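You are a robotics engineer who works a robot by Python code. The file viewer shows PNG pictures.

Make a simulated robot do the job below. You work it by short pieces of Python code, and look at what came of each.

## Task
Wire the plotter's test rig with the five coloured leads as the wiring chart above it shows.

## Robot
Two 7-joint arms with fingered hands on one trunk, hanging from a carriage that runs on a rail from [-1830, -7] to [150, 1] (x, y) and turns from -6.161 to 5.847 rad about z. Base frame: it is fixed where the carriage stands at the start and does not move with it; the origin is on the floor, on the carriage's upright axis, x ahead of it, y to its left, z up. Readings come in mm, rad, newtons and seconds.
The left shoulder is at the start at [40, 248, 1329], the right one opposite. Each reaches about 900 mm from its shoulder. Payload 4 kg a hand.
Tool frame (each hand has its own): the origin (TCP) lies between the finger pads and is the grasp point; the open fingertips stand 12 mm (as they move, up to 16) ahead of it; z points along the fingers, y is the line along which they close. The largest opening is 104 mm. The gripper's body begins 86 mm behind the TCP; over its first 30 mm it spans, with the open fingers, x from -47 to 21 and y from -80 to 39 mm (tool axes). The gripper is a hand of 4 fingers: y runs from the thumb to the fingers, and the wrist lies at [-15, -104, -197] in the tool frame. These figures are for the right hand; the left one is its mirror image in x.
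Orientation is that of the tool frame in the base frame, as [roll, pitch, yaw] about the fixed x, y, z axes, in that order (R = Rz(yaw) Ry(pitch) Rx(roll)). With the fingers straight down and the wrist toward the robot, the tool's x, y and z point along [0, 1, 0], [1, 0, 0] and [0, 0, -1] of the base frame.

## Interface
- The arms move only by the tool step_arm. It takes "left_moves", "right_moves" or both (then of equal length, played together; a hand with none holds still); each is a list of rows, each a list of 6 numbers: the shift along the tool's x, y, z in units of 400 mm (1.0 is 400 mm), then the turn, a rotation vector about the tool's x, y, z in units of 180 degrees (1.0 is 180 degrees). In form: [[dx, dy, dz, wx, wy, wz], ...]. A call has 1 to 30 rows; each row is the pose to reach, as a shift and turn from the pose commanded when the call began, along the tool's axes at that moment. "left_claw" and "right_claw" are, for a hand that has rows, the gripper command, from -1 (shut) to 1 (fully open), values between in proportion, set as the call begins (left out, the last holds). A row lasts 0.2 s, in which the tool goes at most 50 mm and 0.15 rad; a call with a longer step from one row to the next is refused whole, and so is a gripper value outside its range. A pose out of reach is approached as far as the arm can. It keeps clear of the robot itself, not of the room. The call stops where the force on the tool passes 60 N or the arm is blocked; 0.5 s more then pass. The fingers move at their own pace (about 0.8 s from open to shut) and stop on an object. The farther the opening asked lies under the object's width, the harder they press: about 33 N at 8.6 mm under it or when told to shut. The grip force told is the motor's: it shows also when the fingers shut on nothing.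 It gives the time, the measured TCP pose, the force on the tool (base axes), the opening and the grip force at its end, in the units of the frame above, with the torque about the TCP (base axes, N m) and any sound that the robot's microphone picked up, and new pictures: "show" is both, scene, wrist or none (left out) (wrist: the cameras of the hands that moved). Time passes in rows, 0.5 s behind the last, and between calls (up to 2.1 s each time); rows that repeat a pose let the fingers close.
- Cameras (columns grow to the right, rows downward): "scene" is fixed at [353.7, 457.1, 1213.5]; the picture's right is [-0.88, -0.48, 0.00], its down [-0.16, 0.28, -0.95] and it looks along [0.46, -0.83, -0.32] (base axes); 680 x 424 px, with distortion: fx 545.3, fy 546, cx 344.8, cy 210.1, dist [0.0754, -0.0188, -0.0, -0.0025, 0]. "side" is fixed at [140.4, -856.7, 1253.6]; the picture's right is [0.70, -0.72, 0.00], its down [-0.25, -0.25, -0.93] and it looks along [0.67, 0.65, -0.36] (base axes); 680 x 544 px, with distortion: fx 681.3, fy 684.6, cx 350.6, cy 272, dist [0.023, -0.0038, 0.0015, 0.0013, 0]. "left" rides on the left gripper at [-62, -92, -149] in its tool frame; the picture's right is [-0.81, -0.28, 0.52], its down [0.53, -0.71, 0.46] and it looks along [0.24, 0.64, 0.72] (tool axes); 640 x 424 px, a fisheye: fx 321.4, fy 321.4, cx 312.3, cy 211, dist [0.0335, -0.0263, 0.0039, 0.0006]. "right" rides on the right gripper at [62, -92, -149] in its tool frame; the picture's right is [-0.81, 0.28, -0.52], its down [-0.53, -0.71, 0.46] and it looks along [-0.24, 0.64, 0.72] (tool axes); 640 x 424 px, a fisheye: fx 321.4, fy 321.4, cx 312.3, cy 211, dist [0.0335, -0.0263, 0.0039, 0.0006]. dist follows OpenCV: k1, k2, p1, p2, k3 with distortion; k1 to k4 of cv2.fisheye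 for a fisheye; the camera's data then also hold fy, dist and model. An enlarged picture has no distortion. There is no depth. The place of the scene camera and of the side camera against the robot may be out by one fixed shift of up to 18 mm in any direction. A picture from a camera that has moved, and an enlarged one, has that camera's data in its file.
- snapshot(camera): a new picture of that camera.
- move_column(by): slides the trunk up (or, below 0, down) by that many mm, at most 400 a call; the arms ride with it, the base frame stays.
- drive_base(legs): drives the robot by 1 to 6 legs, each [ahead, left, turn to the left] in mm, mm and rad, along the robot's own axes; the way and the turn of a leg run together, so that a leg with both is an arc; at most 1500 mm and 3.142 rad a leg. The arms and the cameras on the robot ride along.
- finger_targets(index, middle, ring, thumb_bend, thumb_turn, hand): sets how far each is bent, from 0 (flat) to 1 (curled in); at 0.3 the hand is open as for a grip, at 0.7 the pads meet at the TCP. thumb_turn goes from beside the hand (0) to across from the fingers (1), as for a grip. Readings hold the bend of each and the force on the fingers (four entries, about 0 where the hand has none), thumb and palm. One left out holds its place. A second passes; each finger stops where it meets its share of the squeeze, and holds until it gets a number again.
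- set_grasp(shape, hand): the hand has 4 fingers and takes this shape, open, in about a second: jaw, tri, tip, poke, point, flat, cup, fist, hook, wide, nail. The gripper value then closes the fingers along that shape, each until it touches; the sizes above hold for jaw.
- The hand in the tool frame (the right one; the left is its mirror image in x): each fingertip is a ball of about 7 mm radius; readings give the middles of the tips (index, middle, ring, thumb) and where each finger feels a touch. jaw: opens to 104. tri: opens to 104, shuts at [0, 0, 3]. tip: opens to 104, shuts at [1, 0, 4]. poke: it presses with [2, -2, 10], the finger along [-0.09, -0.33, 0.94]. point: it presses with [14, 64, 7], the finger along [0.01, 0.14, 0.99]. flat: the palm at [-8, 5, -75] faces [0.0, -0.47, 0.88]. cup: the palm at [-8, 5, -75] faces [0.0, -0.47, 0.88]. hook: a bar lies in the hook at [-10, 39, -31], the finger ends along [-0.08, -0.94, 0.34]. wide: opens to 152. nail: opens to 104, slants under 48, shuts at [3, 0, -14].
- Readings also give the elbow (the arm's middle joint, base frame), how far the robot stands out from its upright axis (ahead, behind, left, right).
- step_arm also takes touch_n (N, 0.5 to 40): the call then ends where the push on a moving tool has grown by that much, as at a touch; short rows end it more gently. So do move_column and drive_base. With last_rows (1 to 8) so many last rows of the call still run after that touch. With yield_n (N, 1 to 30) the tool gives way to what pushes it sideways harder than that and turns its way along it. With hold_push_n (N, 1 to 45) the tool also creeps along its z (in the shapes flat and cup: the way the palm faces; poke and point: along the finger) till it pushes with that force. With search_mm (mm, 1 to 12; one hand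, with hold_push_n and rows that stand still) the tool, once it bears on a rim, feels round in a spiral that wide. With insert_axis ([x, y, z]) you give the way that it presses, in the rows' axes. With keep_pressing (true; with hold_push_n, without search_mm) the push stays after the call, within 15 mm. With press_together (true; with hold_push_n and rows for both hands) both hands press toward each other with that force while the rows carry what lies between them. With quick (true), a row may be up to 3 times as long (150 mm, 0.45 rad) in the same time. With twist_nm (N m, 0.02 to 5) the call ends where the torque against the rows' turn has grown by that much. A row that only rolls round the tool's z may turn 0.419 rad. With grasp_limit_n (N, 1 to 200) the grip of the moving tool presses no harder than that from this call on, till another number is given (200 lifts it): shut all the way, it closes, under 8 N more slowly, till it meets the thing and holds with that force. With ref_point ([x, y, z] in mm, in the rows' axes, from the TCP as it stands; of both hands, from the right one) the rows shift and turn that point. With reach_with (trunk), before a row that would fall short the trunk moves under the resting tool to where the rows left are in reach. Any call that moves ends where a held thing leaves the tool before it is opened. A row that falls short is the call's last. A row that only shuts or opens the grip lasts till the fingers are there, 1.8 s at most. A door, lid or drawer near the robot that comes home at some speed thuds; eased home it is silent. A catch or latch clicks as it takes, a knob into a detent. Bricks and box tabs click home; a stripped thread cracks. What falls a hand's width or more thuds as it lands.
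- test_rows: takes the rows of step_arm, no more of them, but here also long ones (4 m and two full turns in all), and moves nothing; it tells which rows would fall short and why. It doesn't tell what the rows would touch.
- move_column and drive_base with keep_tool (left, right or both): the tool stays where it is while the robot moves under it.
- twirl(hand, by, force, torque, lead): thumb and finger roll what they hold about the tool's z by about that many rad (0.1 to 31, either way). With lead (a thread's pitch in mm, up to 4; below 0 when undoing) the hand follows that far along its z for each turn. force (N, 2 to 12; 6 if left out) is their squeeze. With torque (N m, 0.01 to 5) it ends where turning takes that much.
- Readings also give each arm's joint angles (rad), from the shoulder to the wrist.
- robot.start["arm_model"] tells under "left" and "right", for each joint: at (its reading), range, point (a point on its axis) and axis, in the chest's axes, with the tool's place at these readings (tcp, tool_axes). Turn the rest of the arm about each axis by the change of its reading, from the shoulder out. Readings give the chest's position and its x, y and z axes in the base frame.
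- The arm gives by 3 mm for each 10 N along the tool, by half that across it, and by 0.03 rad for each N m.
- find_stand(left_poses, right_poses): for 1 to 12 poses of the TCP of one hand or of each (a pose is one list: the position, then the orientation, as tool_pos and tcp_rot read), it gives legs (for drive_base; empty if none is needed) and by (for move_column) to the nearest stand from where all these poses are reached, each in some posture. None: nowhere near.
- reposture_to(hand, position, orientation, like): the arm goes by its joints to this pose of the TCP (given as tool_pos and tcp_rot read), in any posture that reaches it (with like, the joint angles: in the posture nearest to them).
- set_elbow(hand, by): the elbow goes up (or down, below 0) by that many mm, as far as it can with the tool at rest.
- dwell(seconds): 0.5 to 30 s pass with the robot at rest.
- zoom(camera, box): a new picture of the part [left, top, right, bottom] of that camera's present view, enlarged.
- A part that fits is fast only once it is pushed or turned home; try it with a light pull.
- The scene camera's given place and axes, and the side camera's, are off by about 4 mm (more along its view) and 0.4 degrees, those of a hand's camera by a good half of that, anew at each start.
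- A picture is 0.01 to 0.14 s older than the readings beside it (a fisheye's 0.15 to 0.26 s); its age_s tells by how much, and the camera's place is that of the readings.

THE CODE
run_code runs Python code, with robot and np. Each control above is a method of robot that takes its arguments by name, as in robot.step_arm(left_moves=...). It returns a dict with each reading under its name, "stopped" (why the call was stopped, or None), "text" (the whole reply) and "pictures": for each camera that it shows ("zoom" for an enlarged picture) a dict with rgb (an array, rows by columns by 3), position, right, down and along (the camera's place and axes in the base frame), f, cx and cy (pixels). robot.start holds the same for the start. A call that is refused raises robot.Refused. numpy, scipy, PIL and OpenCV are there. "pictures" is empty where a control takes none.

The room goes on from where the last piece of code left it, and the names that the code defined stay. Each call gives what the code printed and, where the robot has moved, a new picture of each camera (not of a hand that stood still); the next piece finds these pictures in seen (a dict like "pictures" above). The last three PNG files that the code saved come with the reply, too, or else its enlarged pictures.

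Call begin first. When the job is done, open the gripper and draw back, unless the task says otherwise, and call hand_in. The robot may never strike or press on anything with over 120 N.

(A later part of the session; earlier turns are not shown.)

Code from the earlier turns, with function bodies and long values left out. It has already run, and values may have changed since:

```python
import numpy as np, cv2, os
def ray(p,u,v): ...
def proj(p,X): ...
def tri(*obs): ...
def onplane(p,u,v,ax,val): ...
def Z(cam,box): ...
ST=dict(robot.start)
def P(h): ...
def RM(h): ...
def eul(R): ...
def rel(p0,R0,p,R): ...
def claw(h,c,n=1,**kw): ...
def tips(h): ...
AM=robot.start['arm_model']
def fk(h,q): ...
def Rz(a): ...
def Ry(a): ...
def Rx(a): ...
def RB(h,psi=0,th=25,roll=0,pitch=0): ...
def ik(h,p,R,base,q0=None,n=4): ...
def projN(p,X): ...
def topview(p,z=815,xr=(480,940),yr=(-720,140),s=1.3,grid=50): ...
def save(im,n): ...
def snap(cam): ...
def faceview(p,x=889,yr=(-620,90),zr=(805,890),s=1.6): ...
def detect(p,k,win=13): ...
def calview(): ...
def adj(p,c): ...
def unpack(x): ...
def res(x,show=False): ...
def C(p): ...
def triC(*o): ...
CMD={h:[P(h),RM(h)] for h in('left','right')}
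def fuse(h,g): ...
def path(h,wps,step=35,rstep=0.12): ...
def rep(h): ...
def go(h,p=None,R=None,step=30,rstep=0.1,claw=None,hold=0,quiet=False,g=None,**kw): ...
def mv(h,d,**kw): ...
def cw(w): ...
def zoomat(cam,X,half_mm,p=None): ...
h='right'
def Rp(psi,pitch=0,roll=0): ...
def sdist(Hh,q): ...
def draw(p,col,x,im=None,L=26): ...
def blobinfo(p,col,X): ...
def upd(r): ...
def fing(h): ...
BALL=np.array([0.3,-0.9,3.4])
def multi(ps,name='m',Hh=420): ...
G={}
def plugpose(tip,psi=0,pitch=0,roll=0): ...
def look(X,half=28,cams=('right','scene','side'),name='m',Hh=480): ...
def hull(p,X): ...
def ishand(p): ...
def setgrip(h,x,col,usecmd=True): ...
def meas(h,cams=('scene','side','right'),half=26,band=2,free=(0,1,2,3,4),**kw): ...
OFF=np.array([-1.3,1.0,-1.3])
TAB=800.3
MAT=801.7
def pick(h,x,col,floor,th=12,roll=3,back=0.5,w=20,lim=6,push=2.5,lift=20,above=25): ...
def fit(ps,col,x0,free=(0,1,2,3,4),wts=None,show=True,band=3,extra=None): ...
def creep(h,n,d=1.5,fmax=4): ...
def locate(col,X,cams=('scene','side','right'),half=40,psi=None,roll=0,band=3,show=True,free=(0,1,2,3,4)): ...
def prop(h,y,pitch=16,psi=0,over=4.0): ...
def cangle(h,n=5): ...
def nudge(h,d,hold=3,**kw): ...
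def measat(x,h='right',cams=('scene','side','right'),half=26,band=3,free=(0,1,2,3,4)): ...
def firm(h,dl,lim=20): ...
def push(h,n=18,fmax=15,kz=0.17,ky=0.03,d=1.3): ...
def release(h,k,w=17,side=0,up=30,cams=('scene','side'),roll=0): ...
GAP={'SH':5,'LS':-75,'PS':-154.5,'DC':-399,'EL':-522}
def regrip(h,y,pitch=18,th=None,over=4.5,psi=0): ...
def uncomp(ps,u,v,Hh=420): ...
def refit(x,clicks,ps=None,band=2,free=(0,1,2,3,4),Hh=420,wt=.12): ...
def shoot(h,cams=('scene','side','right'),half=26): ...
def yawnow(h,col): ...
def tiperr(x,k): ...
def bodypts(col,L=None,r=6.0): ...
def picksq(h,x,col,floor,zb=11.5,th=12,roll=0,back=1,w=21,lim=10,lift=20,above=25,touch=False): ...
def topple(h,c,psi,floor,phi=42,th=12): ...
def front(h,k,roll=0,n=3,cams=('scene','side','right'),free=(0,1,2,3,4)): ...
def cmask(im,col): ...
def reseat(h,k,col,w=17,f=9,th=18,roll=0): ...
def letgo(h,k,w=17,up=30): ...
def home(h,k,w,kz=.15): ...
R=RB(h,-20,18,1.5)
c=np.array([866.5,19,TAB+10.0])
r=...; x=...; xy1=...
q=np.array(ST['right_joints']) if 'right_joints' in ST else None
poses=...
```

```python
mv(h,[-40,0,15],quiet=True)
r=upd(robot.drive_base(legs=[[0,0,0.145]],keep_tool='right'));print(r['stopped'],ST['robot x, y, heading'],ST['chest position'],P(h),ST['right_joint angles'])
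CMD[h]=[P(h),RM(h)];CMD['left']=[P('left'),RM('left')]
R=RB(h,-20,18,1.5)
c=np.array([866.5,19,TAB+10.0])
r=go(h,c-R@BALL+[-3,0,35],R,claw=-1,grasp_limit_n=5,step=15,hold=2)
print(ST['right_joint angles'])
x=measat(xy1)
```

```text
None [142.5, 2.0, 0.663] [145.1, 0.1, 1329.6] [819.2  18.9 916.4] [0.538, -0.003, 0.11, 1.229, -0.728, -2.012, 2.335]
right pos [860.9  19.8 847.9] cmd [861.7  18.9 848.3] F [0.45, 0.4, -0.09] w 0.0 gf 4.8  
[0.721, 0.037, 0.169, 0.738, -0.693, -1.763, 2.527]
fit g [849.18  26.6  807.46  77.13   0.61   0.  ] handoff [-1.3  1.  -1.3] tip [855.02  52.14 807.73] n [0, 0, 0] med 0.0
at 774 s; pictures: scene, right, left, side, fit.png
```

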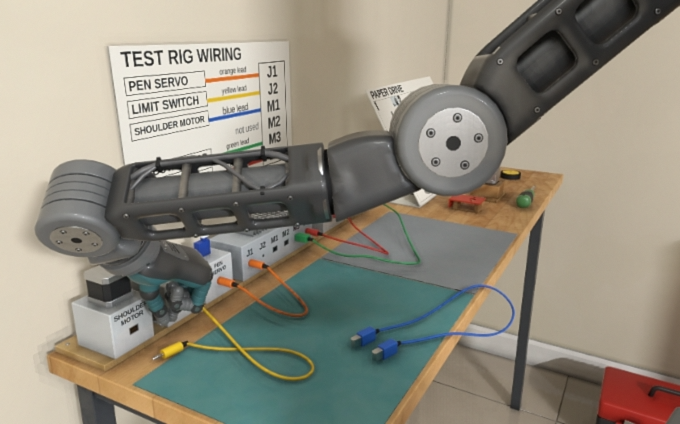

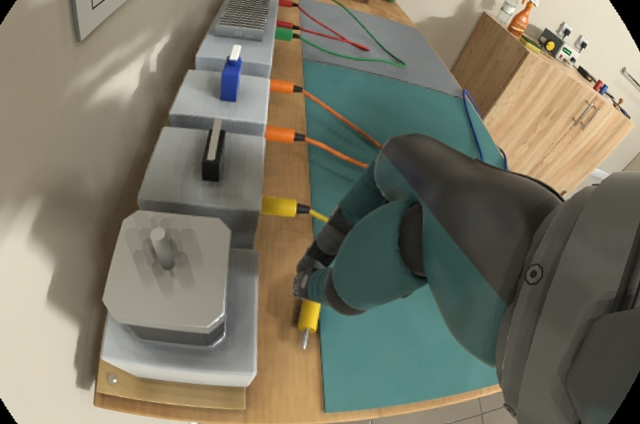

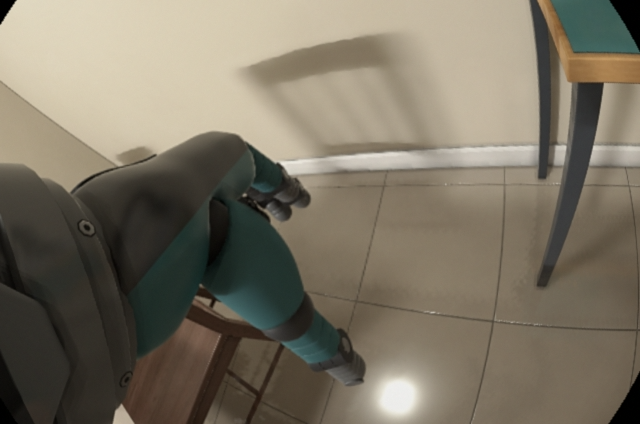

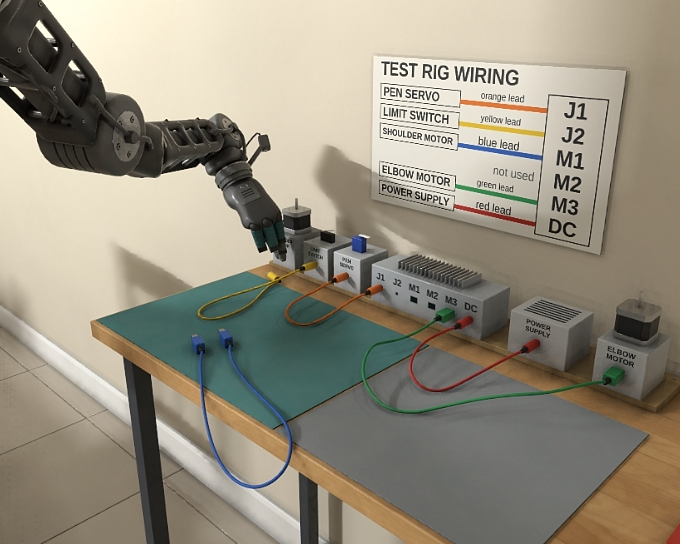

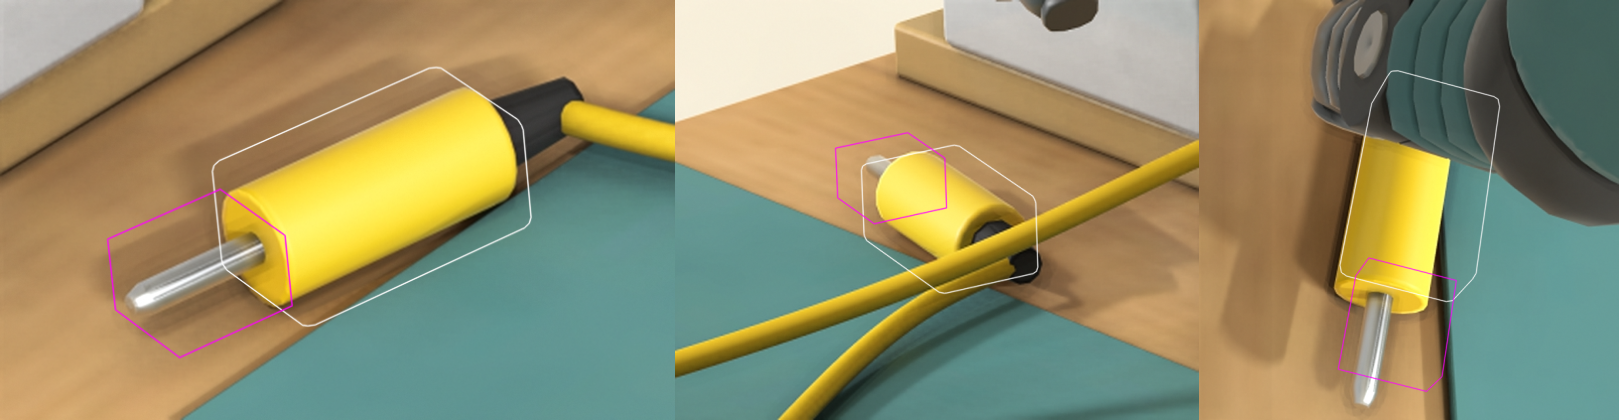

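```python
G['col']='y'
r=go(h,c-R@BALL,R,step=4,touch_n=2,hold=1);fing(h)
if not r['stopped'] and P(h)[2]<818:
    r=mv(h,[-28,4,0.5],step=1.5,touch_n=3,hold=1);fing(h)
    mv(h,[4,0,2],step=2,quiet=True);mv(h,[0,0,60],step=10,hold=1)
    x=locate('y',[828,31,808],psi=70,half=36);xy1=x.copy()
```

```text
right pos [863.9  18.6 814.1] cmd [864.7  18.6 813.6] F [0.7, 0.4, 0.9] w 0.0 gf 4.6  
 tips [[2.8, 3.8, 4.6], [0.5, -6.2, 4.1]] touch None [0.0, 0.0, 0.0, 0.0, 0.1, 0.1] [0.7, 1.0, 1.0, 0.7, 1.0]
right pos [856.1  19.5 816.2] cmd [856.1  19.8 813.7] F [1.3, 0.3, 1.2] w 0.0 gf 3.4 STOP: stopped in row 9 (right hand): the force on the tool changed by as much as was asked; the commanded pose now lies on the row's line, as far along as the tool got 
 tips [[2.0, 2.9, 3.7], [0.0, -7.3, 3.7]] touch None [0.0, 0.0, 0.0, 0.0, 0.1, 0.1] [0.69, 0.96, 0.99, 0.7, 1.0]
right pos [859.1  20.5 877.1] cmd [859.8  20.  876.1] F [0.4, 0.0, 0.9] w 0.0 gf 5.2  
[[847.2, 27.6, 808.0], [848.5, 25.6, 808.0], [849.0, 30.7, 808.0]]
fit y [848.19  26.94 807.39  82.52   1.07   0.  ] handoff [1.09 3.93 1.42] tip [851.71  53.7  807.89] n [256, 212, 306] med 0.1
at 782 s; pictures: scene, right, side, fit.png
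```

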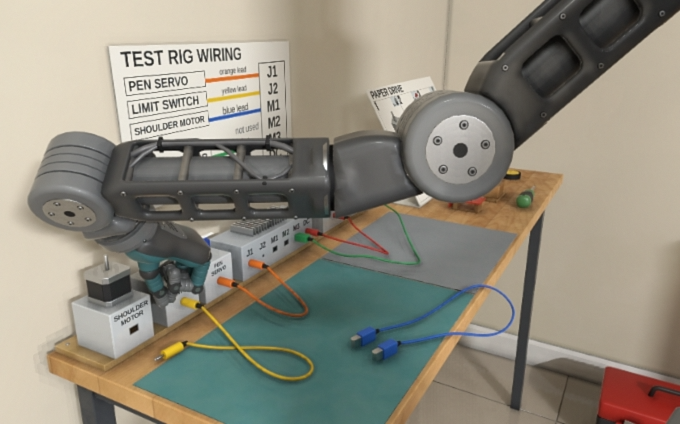

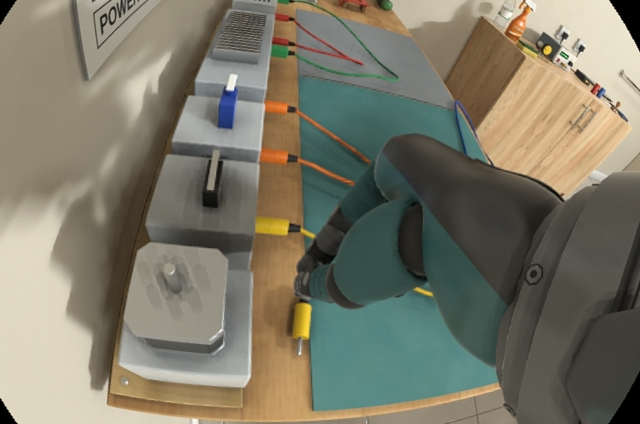

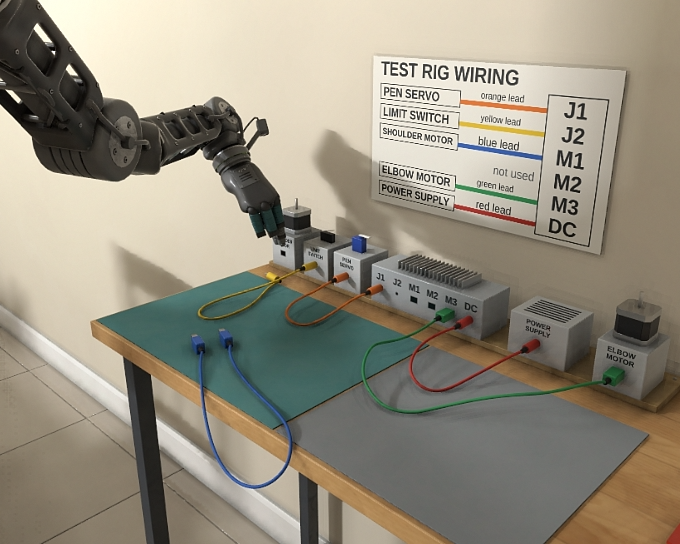

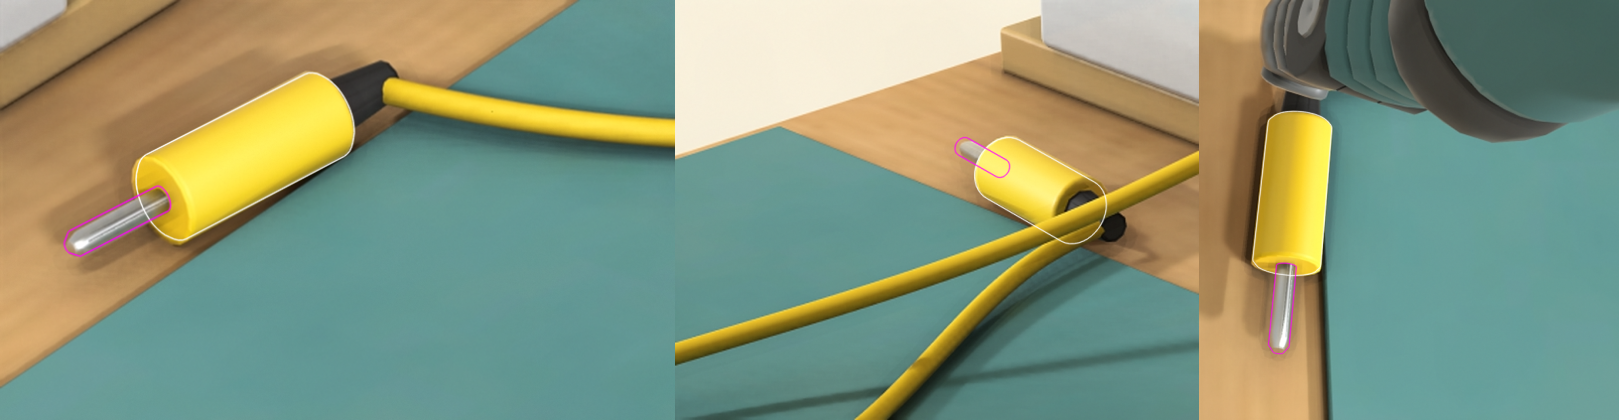

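```python
go(h,[800,20,900],RB(h,-36,18,0),claw=cw(19),grasp_limit_n=200,hold=4)
def toolgrid(cam,plane,val,rng=((-70,70),(-100,20))):
    p=zoomat(cam,P(h)+RM(h)@[0,0,-40],110);q=C(p);s=4
    A,B=np.meshgrid(np.arange(rng[0][0],rng[0][1],1/s),np.arange(rng[1][0],rng[1][1],1/s))
    T=np.stack([np.full_like(A,val),A,B],-1) if plane=='x' else np.stack([A,np.full_like(A,val),B],-1)
    X=P(h)-OFF+T@RM(h).T;u,v=projN(q,X)
    im=cv2.remap(np.ascontiguousarray(p['rgb']),u.astype('f4'),v.astype('f4'),cv2.INTER_CUBIC)
    im=np.clip(255*(im/255.)**.6,0,255).astype('u1');ov=im.copy()
    for a in range(rng[0][0],rng[0][1],10):
        c=(a-rng[0][0])*s;cv2.line(ov,(c,0),(c,im.shape[0]),(255,255,255),1);cv2.putText(im,str(a),(c+1,12),0,.35,(255,0,0),1);cv2.putText(ov,str(a),(c+1,12),0,.35,(255,0,0),1)
    for b in range(rng[1][0],rng[1][1],10):
        c=(b-rng[1][0])*s;cv2.line(ov,(0,c),(im.shape[1],c),(255,255,255),1);cv2.putText(im,str(b),(1,c-2),0,.35,(255,0,0),1);cv2.putText(ov,str(b),(1,c-2),0,.35,(255,0,0),1)
    return cv2.addWeighted(im,.7,ov,.3,0)
save(np.hstack([toolgrid('scene','x',0),toolgrid('side','y',30)]),'hg')
```

```text
right pos [799.3  18.5 900.5] cmd [799.8  19.6 900.1] F [-0.25, -0.09, -0.13] w 16.9 gf 0.0
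at 784 s; pictures: scene, right, side, hg.png
```

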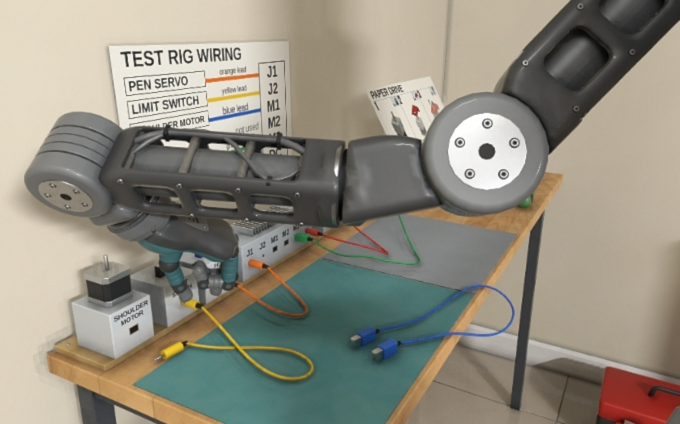

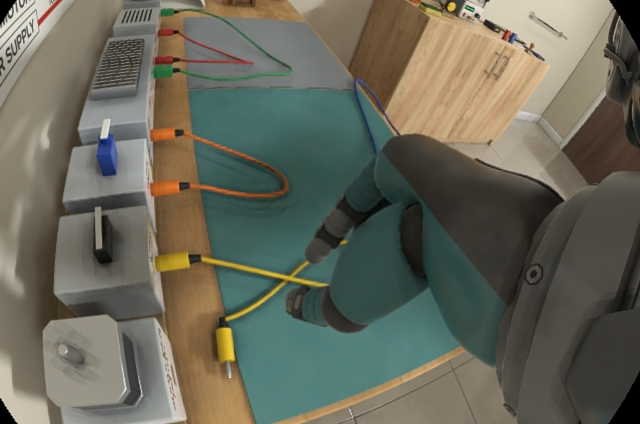

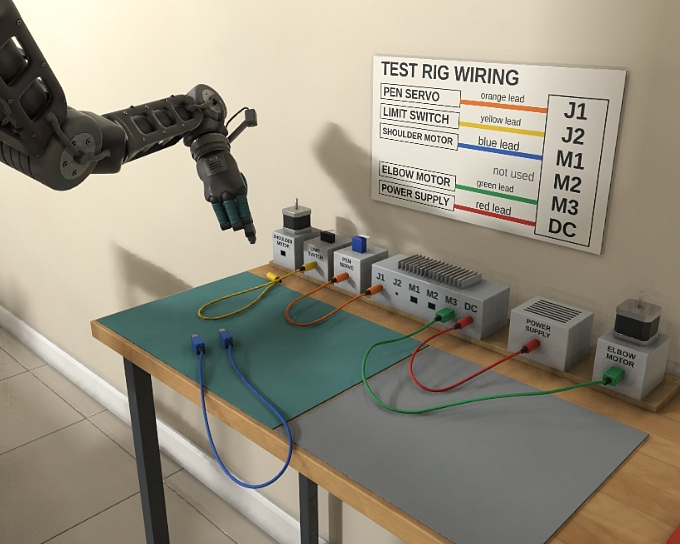

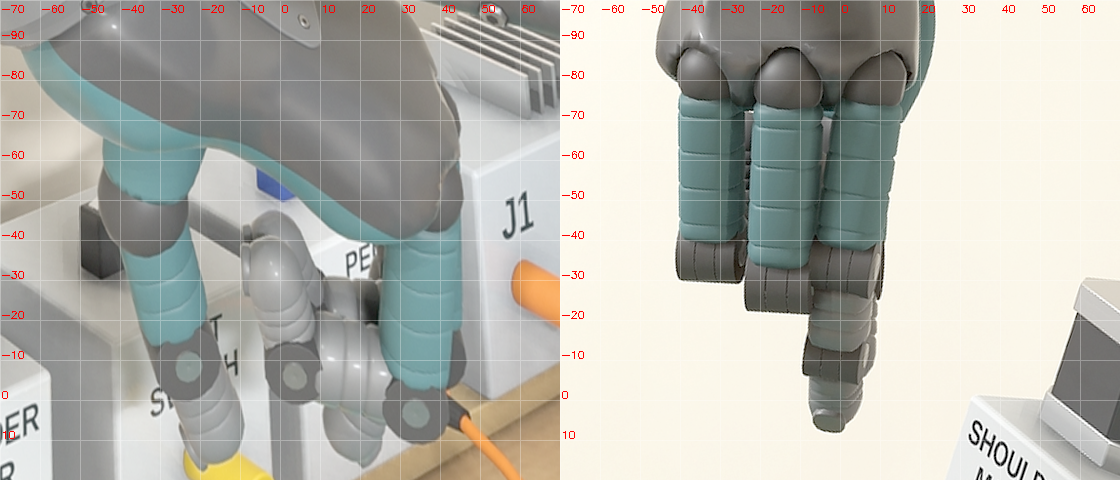

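```python
caps=[((6,35,-80),(1,36,-33),8.5),((1,36,-33),(0,26,-12),7.5),((-12,35,-80),(-14,36.5,-29),8.5),((-32,33,-80),(-33,34,-37),8.5),((-14,36,-29),(-10,8,-26),7.5),((-33,34,-37),(-28,6,-35),7.5)]
def dbox(X,lo,hi):
    d=np.maximum(np.array(lo)-X,X-np.array(hi));return np.linalg.norm(np.maximum(d,0),axis=-1)+np.minimum(d.max(-1),0)
obs={'SH':([888.8,17,800],[950,79,872]),'LS':([889,-68,800],[950,-6,868]),'LSplug':([855,-42.6,829.7],[890,-30.6,841.7])}
def clr(p,R):
    o={}
    for k,(lo,hi) in obs.items():
        o[k]=round(float(min((dbox(p+np.linspace(a,b,12)@R.T,lo,hi)-r).min() for a,b,r in caps)),1)
    return o
x=xy1
for psi in (82,76,70,64):
  for th in (0,6,12):
    R=RB(h,psi,th,0);c=np.array([x[0]+OFF[0],x[1]+OFF[1],TAB+9])-1.5*Rp(x[3])[:,0]
    print(psi,th,clr(c-R@BALL,R))
print(GAP)
p=C(snap('scene'))
ps=[zoomat('scene',[890,10,850],70),zoomat('side',[890,10,850],70)]
for q in ps:
    im=np.ascontiguousarray(q['rgb']).copy()
    for k,(lo,hi) in obs.items():
        F=np.array([[lo[0],lo[1],812],[lo[0],lo[1],hi[2]],[lo[0],hi[1],hi[2]],[lo[0],hi[1],812]])-OFF
        if k!='LSplug':
            u,v=projN(C(q),F);cv2.polylines(im,[np.int32(np.stack([u,v],-1))],False,(255,0,0),1)
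    q['im']=im
multi([q['im'] for q in ps],'m')
```

```text
82 0 {'SH': -3.0, 'LS': 3.9, 'LSplug': 12.3}
82 6 {'SH': -2.5, 'LS': 3.5, 'LSplug': 7.3}
82 12 {'SH': -1.5, 'LS': 1.3, 'LSplug': 3.1}
76 0 {'SH': -2.5, 'LS': 4.9, 'LSplug': 9.7}
76 6 {'SH': -1.0, 'LS': 3.6, 'LSplug': 4.6}
76 12 {'SH': 1.6, 'LS': 3.0, 'LSplug': 0.4}
70 0 {'SH': -1.7, 'LS': 5.1, 'LSplug': 7.5}
70 6 {'SH': 1.9, 'LS': 5.0, 'LSplug': 2.4}
70 12 {'SH': 5.2, 'LS': 5.7, 'LSplug': -1.9}
64 0 {'SH': 0.1, 'LS': 6.8, 'LSplug': 5.8}
64 6 {'SH': 5.5, 'LS': 7.9, 'LSplug': 0.7}
64 12 {'SH': 9.1, 'LS': 7.3, 'LSplug': -3.6}
{'SH': 5, 'LS': -75, 'PS': -154.5, 'DC': -399, 'EL': -522}
at 784 s; pictures: m.png
```

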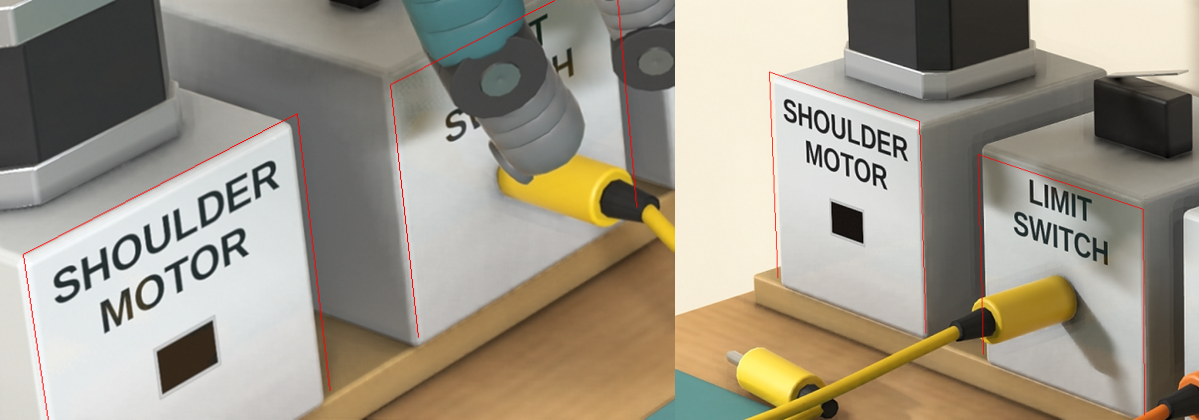

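```python
R=RB(h,-8,14,0.5);n_=Rp(-8)[:,0]
c=xy1[:3]+OFF+n_*8+[0,0,10.5]
go(h,c-R@BALL+[0,0,30],R,claw=-1,grasp_limit_n=8,step=15,hold=3,quiet=True)
go(h,c-R@BALL+[0,0,6],R,step=5,touch_n=2,quiet=True)
r=mv(h,[0,0,-9],step=.7,touch_n=1.2,hold=1);fing(h)
p0=P(h)
r=mv(h,-n_*12,step=.45,hold_push_n=1.5);fing(h)
ps=look(xy1[:3]+[-6,0,3],28)
```

```text
right pos [854.4  25.5 825.4] cmd [853.6  26.1 825.4] F [0.2, -0.4, -0.1] w 0.1 gf 7.9 STOP: stopped in row 3 (right hand): the force on the tool changed by as much as was asked; the commanded pose now lies on the row's line, as far along as the tool got 
 tips [[1.4, 3.1, 4.1], [-0.7, -8.1, 4.4]] touch None [0.0, 0.0, 0.0, 0.0, 0.0, 0.0] [0.69, 0.93, 0.95, 0.7, 1.0]
right pos [842.6  27.3 824.2] cmd [842.6  27.3 824.2] F [-0.2, 1.3, 1.0] w 0.1 gf 8.0  
 tips [[3.1, 4.1, 5.1], [-1.2, -5.3, 2.7]] touch None [0.0, 0.1, 0.1, 0.0, 0.1, 0.0] [0.69, 0.98, 1.0, 0.7, 1.0]
at 797 s; pictures: scene, right, side, m.png
```

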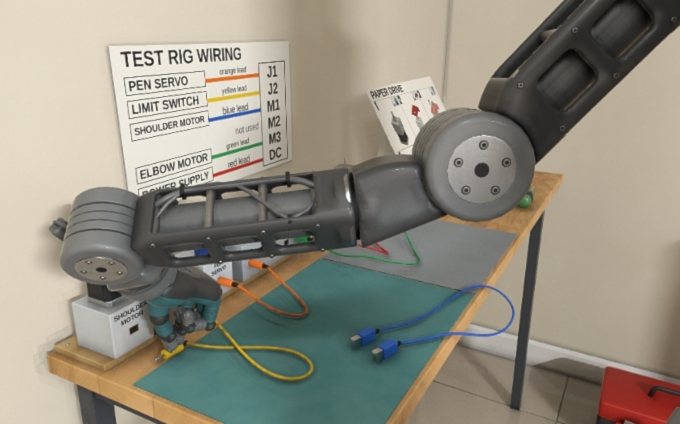

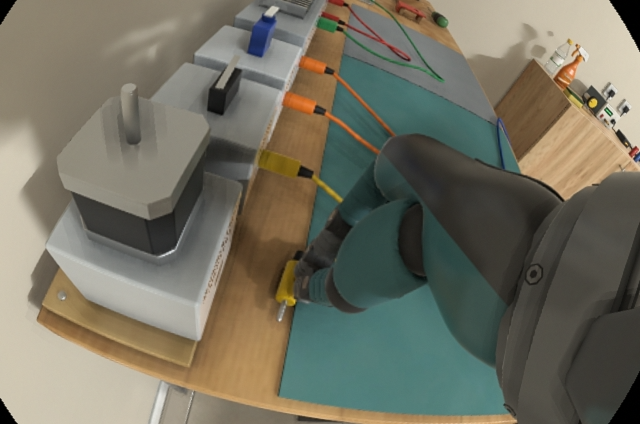

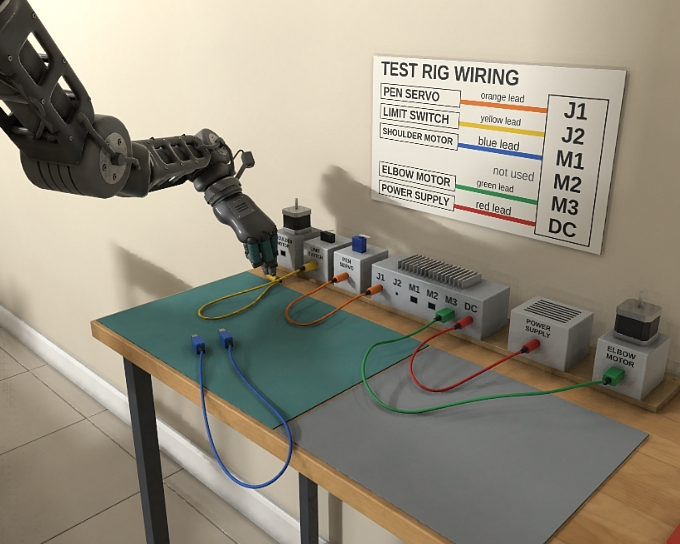

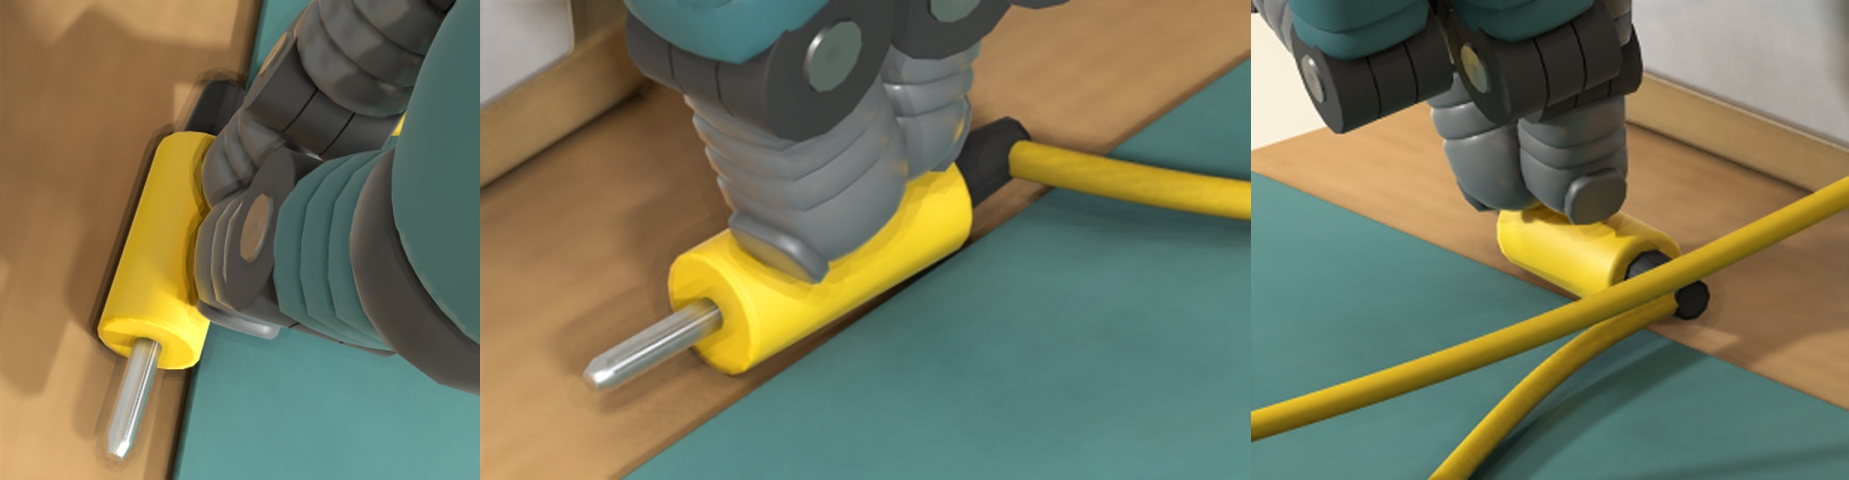

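```python
mv(h,[0,0,4],step=2,quiet=True)
R=RB(h,-8,14,0.5)
c=xy1[:3]+OFF+n_*10+[0,0,8.5]
go(h,c-R@BALL+[0,0,10],R,claw=cw(2.5),grasp_limit_n=200,step=4,hold=4,quiet=True)
r=go(h,c-R@BALL+[0,0,-1],R,step=.8,touch_n=1.5,hold=1);fing(h)
r=mv(h,-n_*12,step=.45,hold_push_n=2);fing(h)
ps=look(xy1[:3]+[-6,0,3],28)
```

```text
right pos [855.8  25.6 825.2] cmd [855.6  25.8 825.2] F [-0.2, 0.1, 0.2] w 5.5 gf 0.1 STOP: stopped in row 7 (right hand): the force on the tool changed by as much as was asked; the commanded pose now lies on the row's line, as far along as the tool got 
 tips [[0.7, 8.9, 3.7], [0.2, -9.6, 2.7]] touch [None, None, None, [-6.4, -11.2, 11.6]] [0.0, 0.0, 0.1, 0.1, 0.4, 0.1] [0.69, 0.93, 0.95, 0.68, 1.0]
right pos [844.4  28.  825.8] cmd [844.4  28.  825.8] F [-0.8, 0.1, 2.9] w 5.3 gf 0.1  
 tips [[1.1, 9.1, 4.8], [-0.9, -9.9, 3.8]] touch [None, None, None, [-5.6, -10.6, 10.7]] [0.1, 0.0, 0.0, 0.0, 2.6, 0.0] [0.68, 0.93, 0.95, 0.68, 1.0]
at 810 s; pictures: scene, right, side, m.png
```

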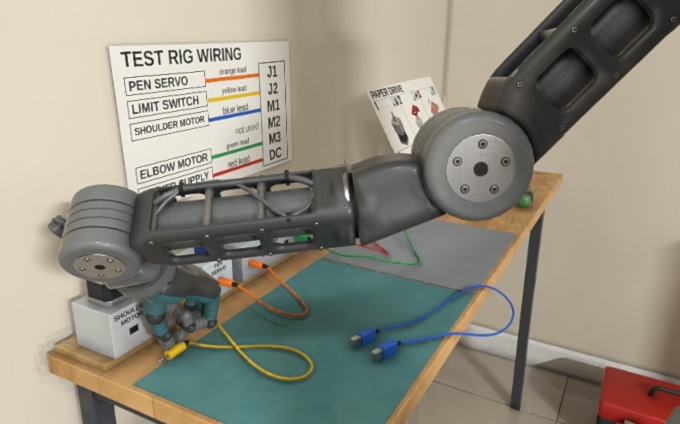

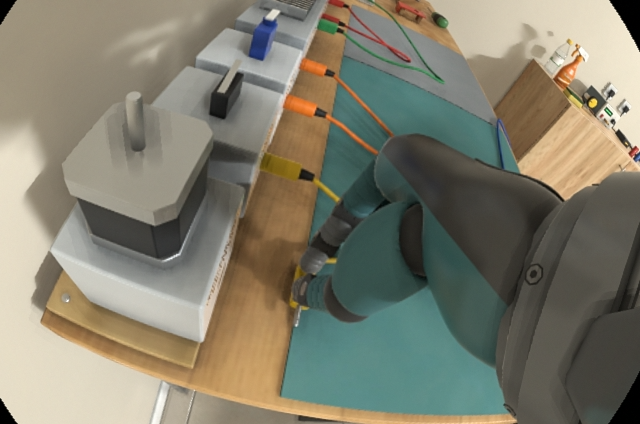

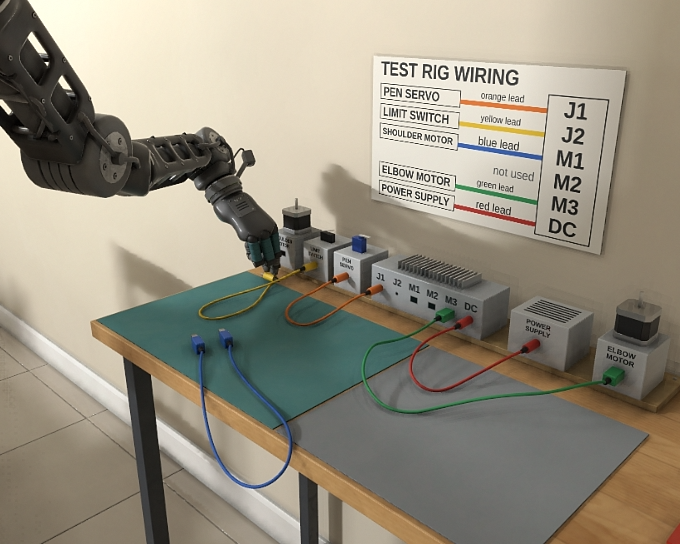

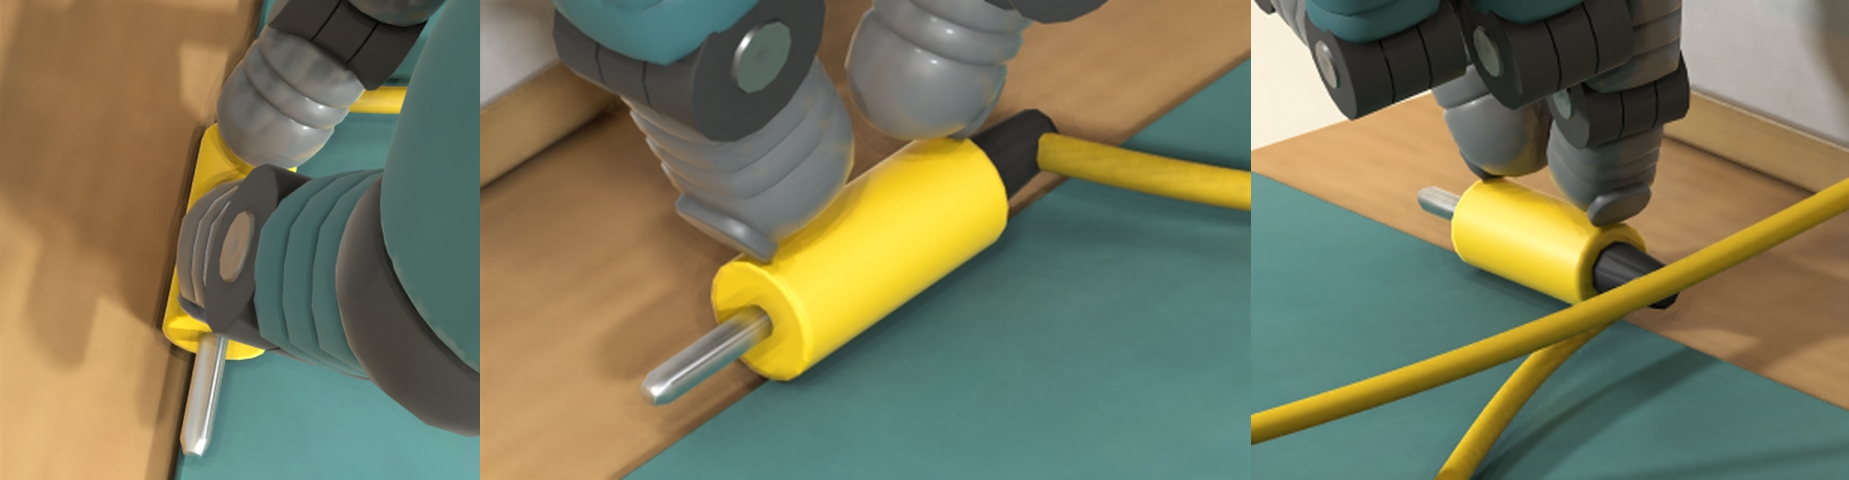

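```python
r=mv(h,-n_*5,step=.45,hold_push_n=1.5);fing(h)
mv(h,[0,0,5],step=1,hold=3,quiet=True);mv(h,[0,0,45],step=10,hold=2)
x=locate('y',[835,28,808.7],psi=92,half=36);xy1=x.copy()
```

```text
right pos [839.2  28.9 824.1] cmd [839.2  28.9 824.1] F [-0.3, -0.2, 1.1] w 6.0 gf 0.0  
 tips [[1.1, 9.1, 4.8], [-0.1, -9.3, 2.2]] touch [None, None, None, [-2.5, -11.8, 10.9]] [0.1, 0.0, 0.0, 0.1, 1.5, 0.0] [0.68, 0.93, 0.95, 0.68, 1.0]
right pos [839.   29.1 875. ] cmd [839.2  29.  874.3] F [-0.14, 0.16, 0.59] w 3.9 gf 0.0  
[[845.6, 28.3, 808.7], [844.7, 26.8, 808.7], [848.6, 30.1, 808.7]]
fit y [847.18  27.12 807.57  88.26   0.7    0.  ] handoff [1.75 3.82 3.5 ] tip [848.    54.11 807.91] n [248, 227, 299] med 0.09
at 816 s; pictures: scene, right, side, fit.png
```

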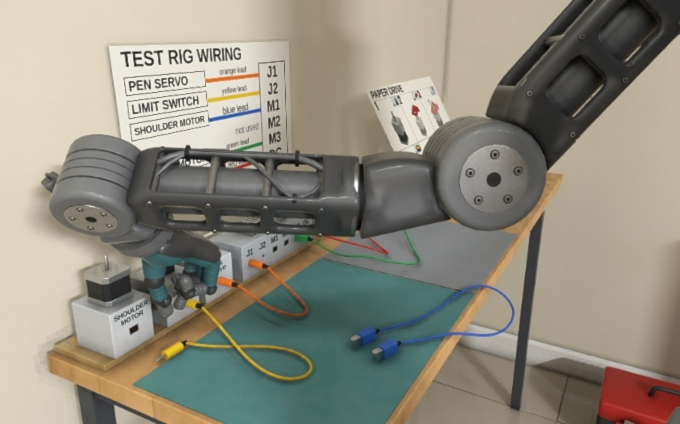

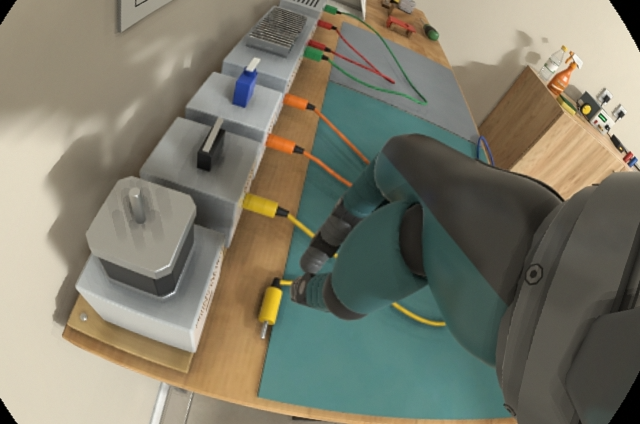

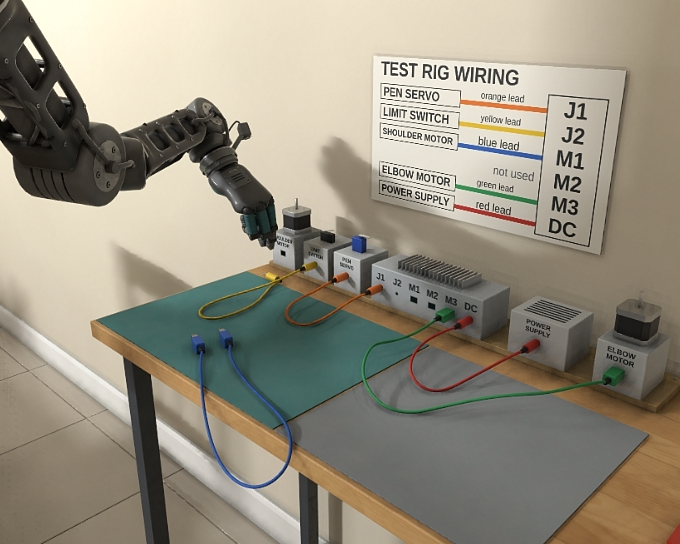

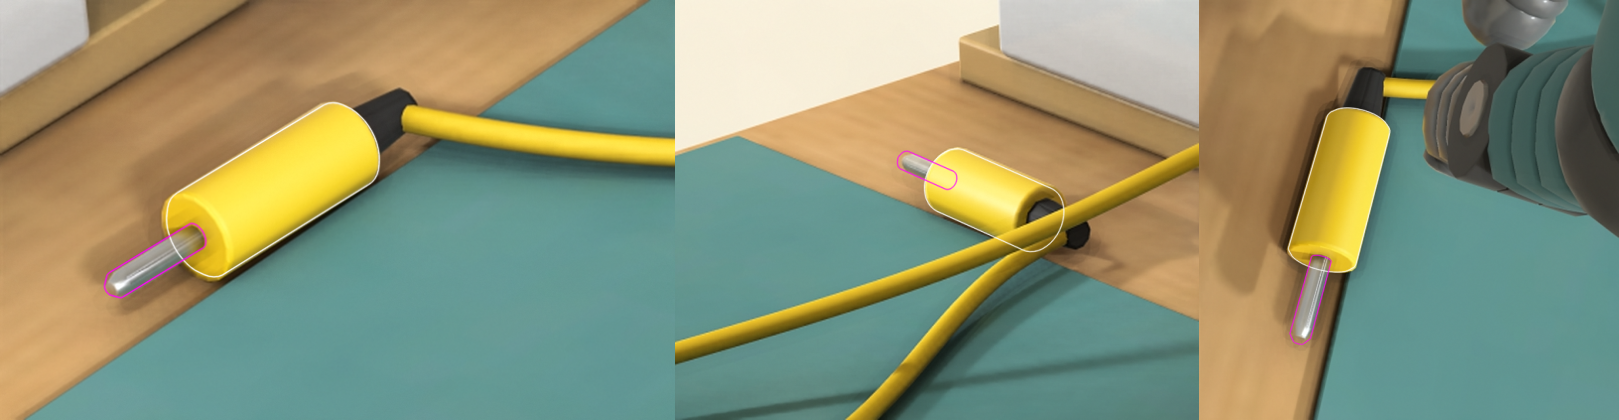

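```python
R=RB(h,0,8,1.5)
c=np.array([690,-18,MAT+12])
go(h,c-R@BALL+[0,0,55],R,claw=cw(2.5),quiet=True)
go(h,c-R@BALL+[0,0,6],R,step=8,hold=2,quiet=True)
r=mv(h,[0,0,-10],step=.7,touch_n=1.5,hold=1);fing(h)
mv(h,[0,0,.5],quiet=True)
r=mv(h,[-42,-3,0],step=2,touch_n=3,hold=1);fing(h)
ps=[zoomat('scene',[745,0,805],130),zoomat('side',[745,0,805],130)];multi(ps,'m',480)
```

```text
right pos [689.9 -20.  814.8] cmd [689.2 -19.  814.8] F [0.0, 0.1, 0.3] w 3.8 gf 0.1 STOP: stopped in row 16 (right hand): the force on the tool changed by as much as was asked; the commanded pose now lies on the row's line, as far along as the tool got 
 tips [[1.1, 9.1, 4.8], [-0.2, -9.9, 2.7]] touch [None, None, None, [-6.4, -12.2, 12.4]] [0.1, 0.0, 0.1, 0.1, 0.4, 0.0] [0.68, 0.93, 0.95, 0.69, 1.0]
right pos [658.  -23.4 816.3] cmd [657.8 -21.3 815.3] F [1.4, -0.3, 2.7] w 1.4 gf 0.1 STOP: stopped in row 19 (right hand): the force on the tool changed by as much as was asked; the commanded pose now lies on the row's line, as far along as the tool got 
 tips [[1.2, 6.8, 3.3], [1.1, -7.8, 2.5]] touch None [0.0, 0.0, 0.0, 0.0, 0.1, 0.0] [0.7, 0.93, 0.95, 0.71, 1.0]
at 828 s; pictures: scene, right, side, m.png
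```

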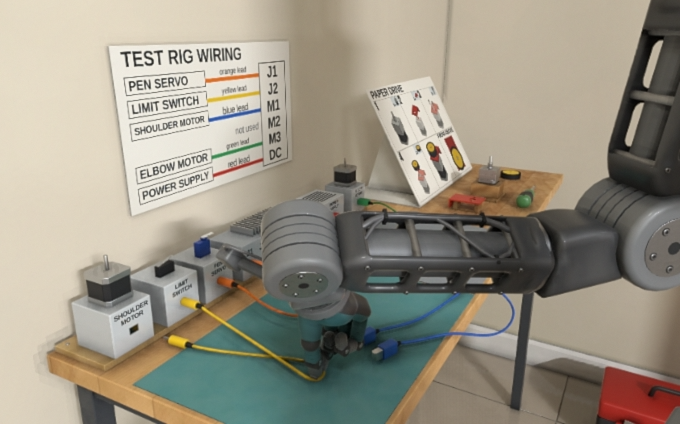

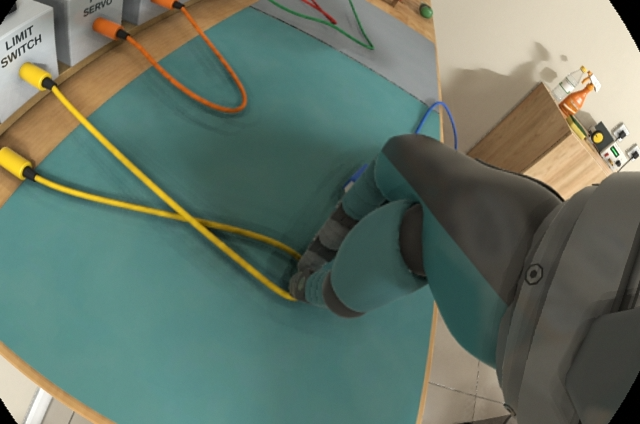

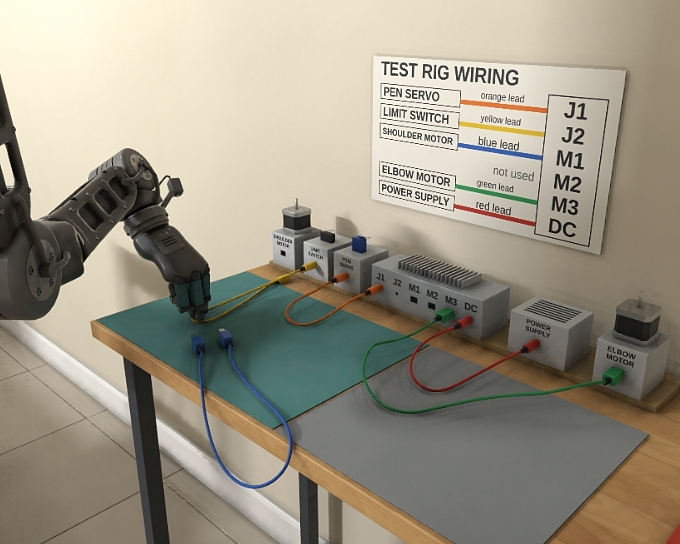

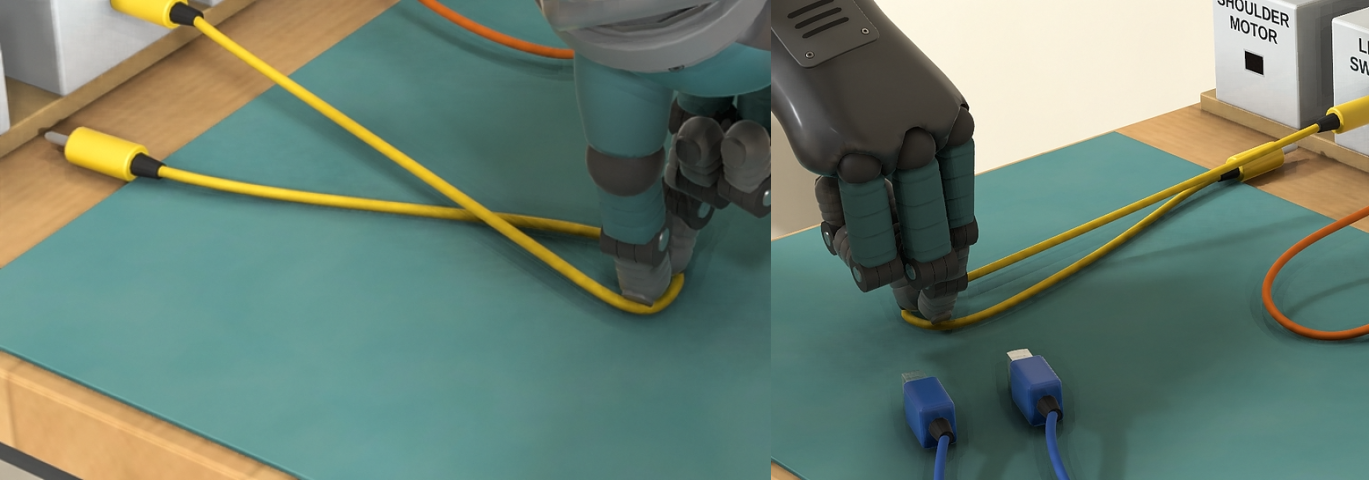

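```python
mv(h,[22,2,1],step=3,quiet=True);mv(h,[0,0,60],step=8,quiet=True)
go(h,[835,35,880],RB(h,10,14,2),claw=cw(20),hold=2)
x=locate('y',[857,31,807.4],psi=12,half=36);xy1=x.copy()
```

```text
right pos [834.1  34.6 879.8] cmd [834.8  34.9 880. ] F [1.1, 0.21, -0.58] w 21.7 gf 0.2  
[[858.0, 8.1, 807.4], [846.7, 10.2, 807.4], [853.3, 9.5, 807.4]]
fit y [855.8    8.11 807.54   0.5    0.07   0.  ] handoff [-2.7   2.28  1.68] tip [882.8    8.35 807.57] n [230, 135, 258] med 0.07
at 834 s; pictures: scene, right, side, fit.png
```

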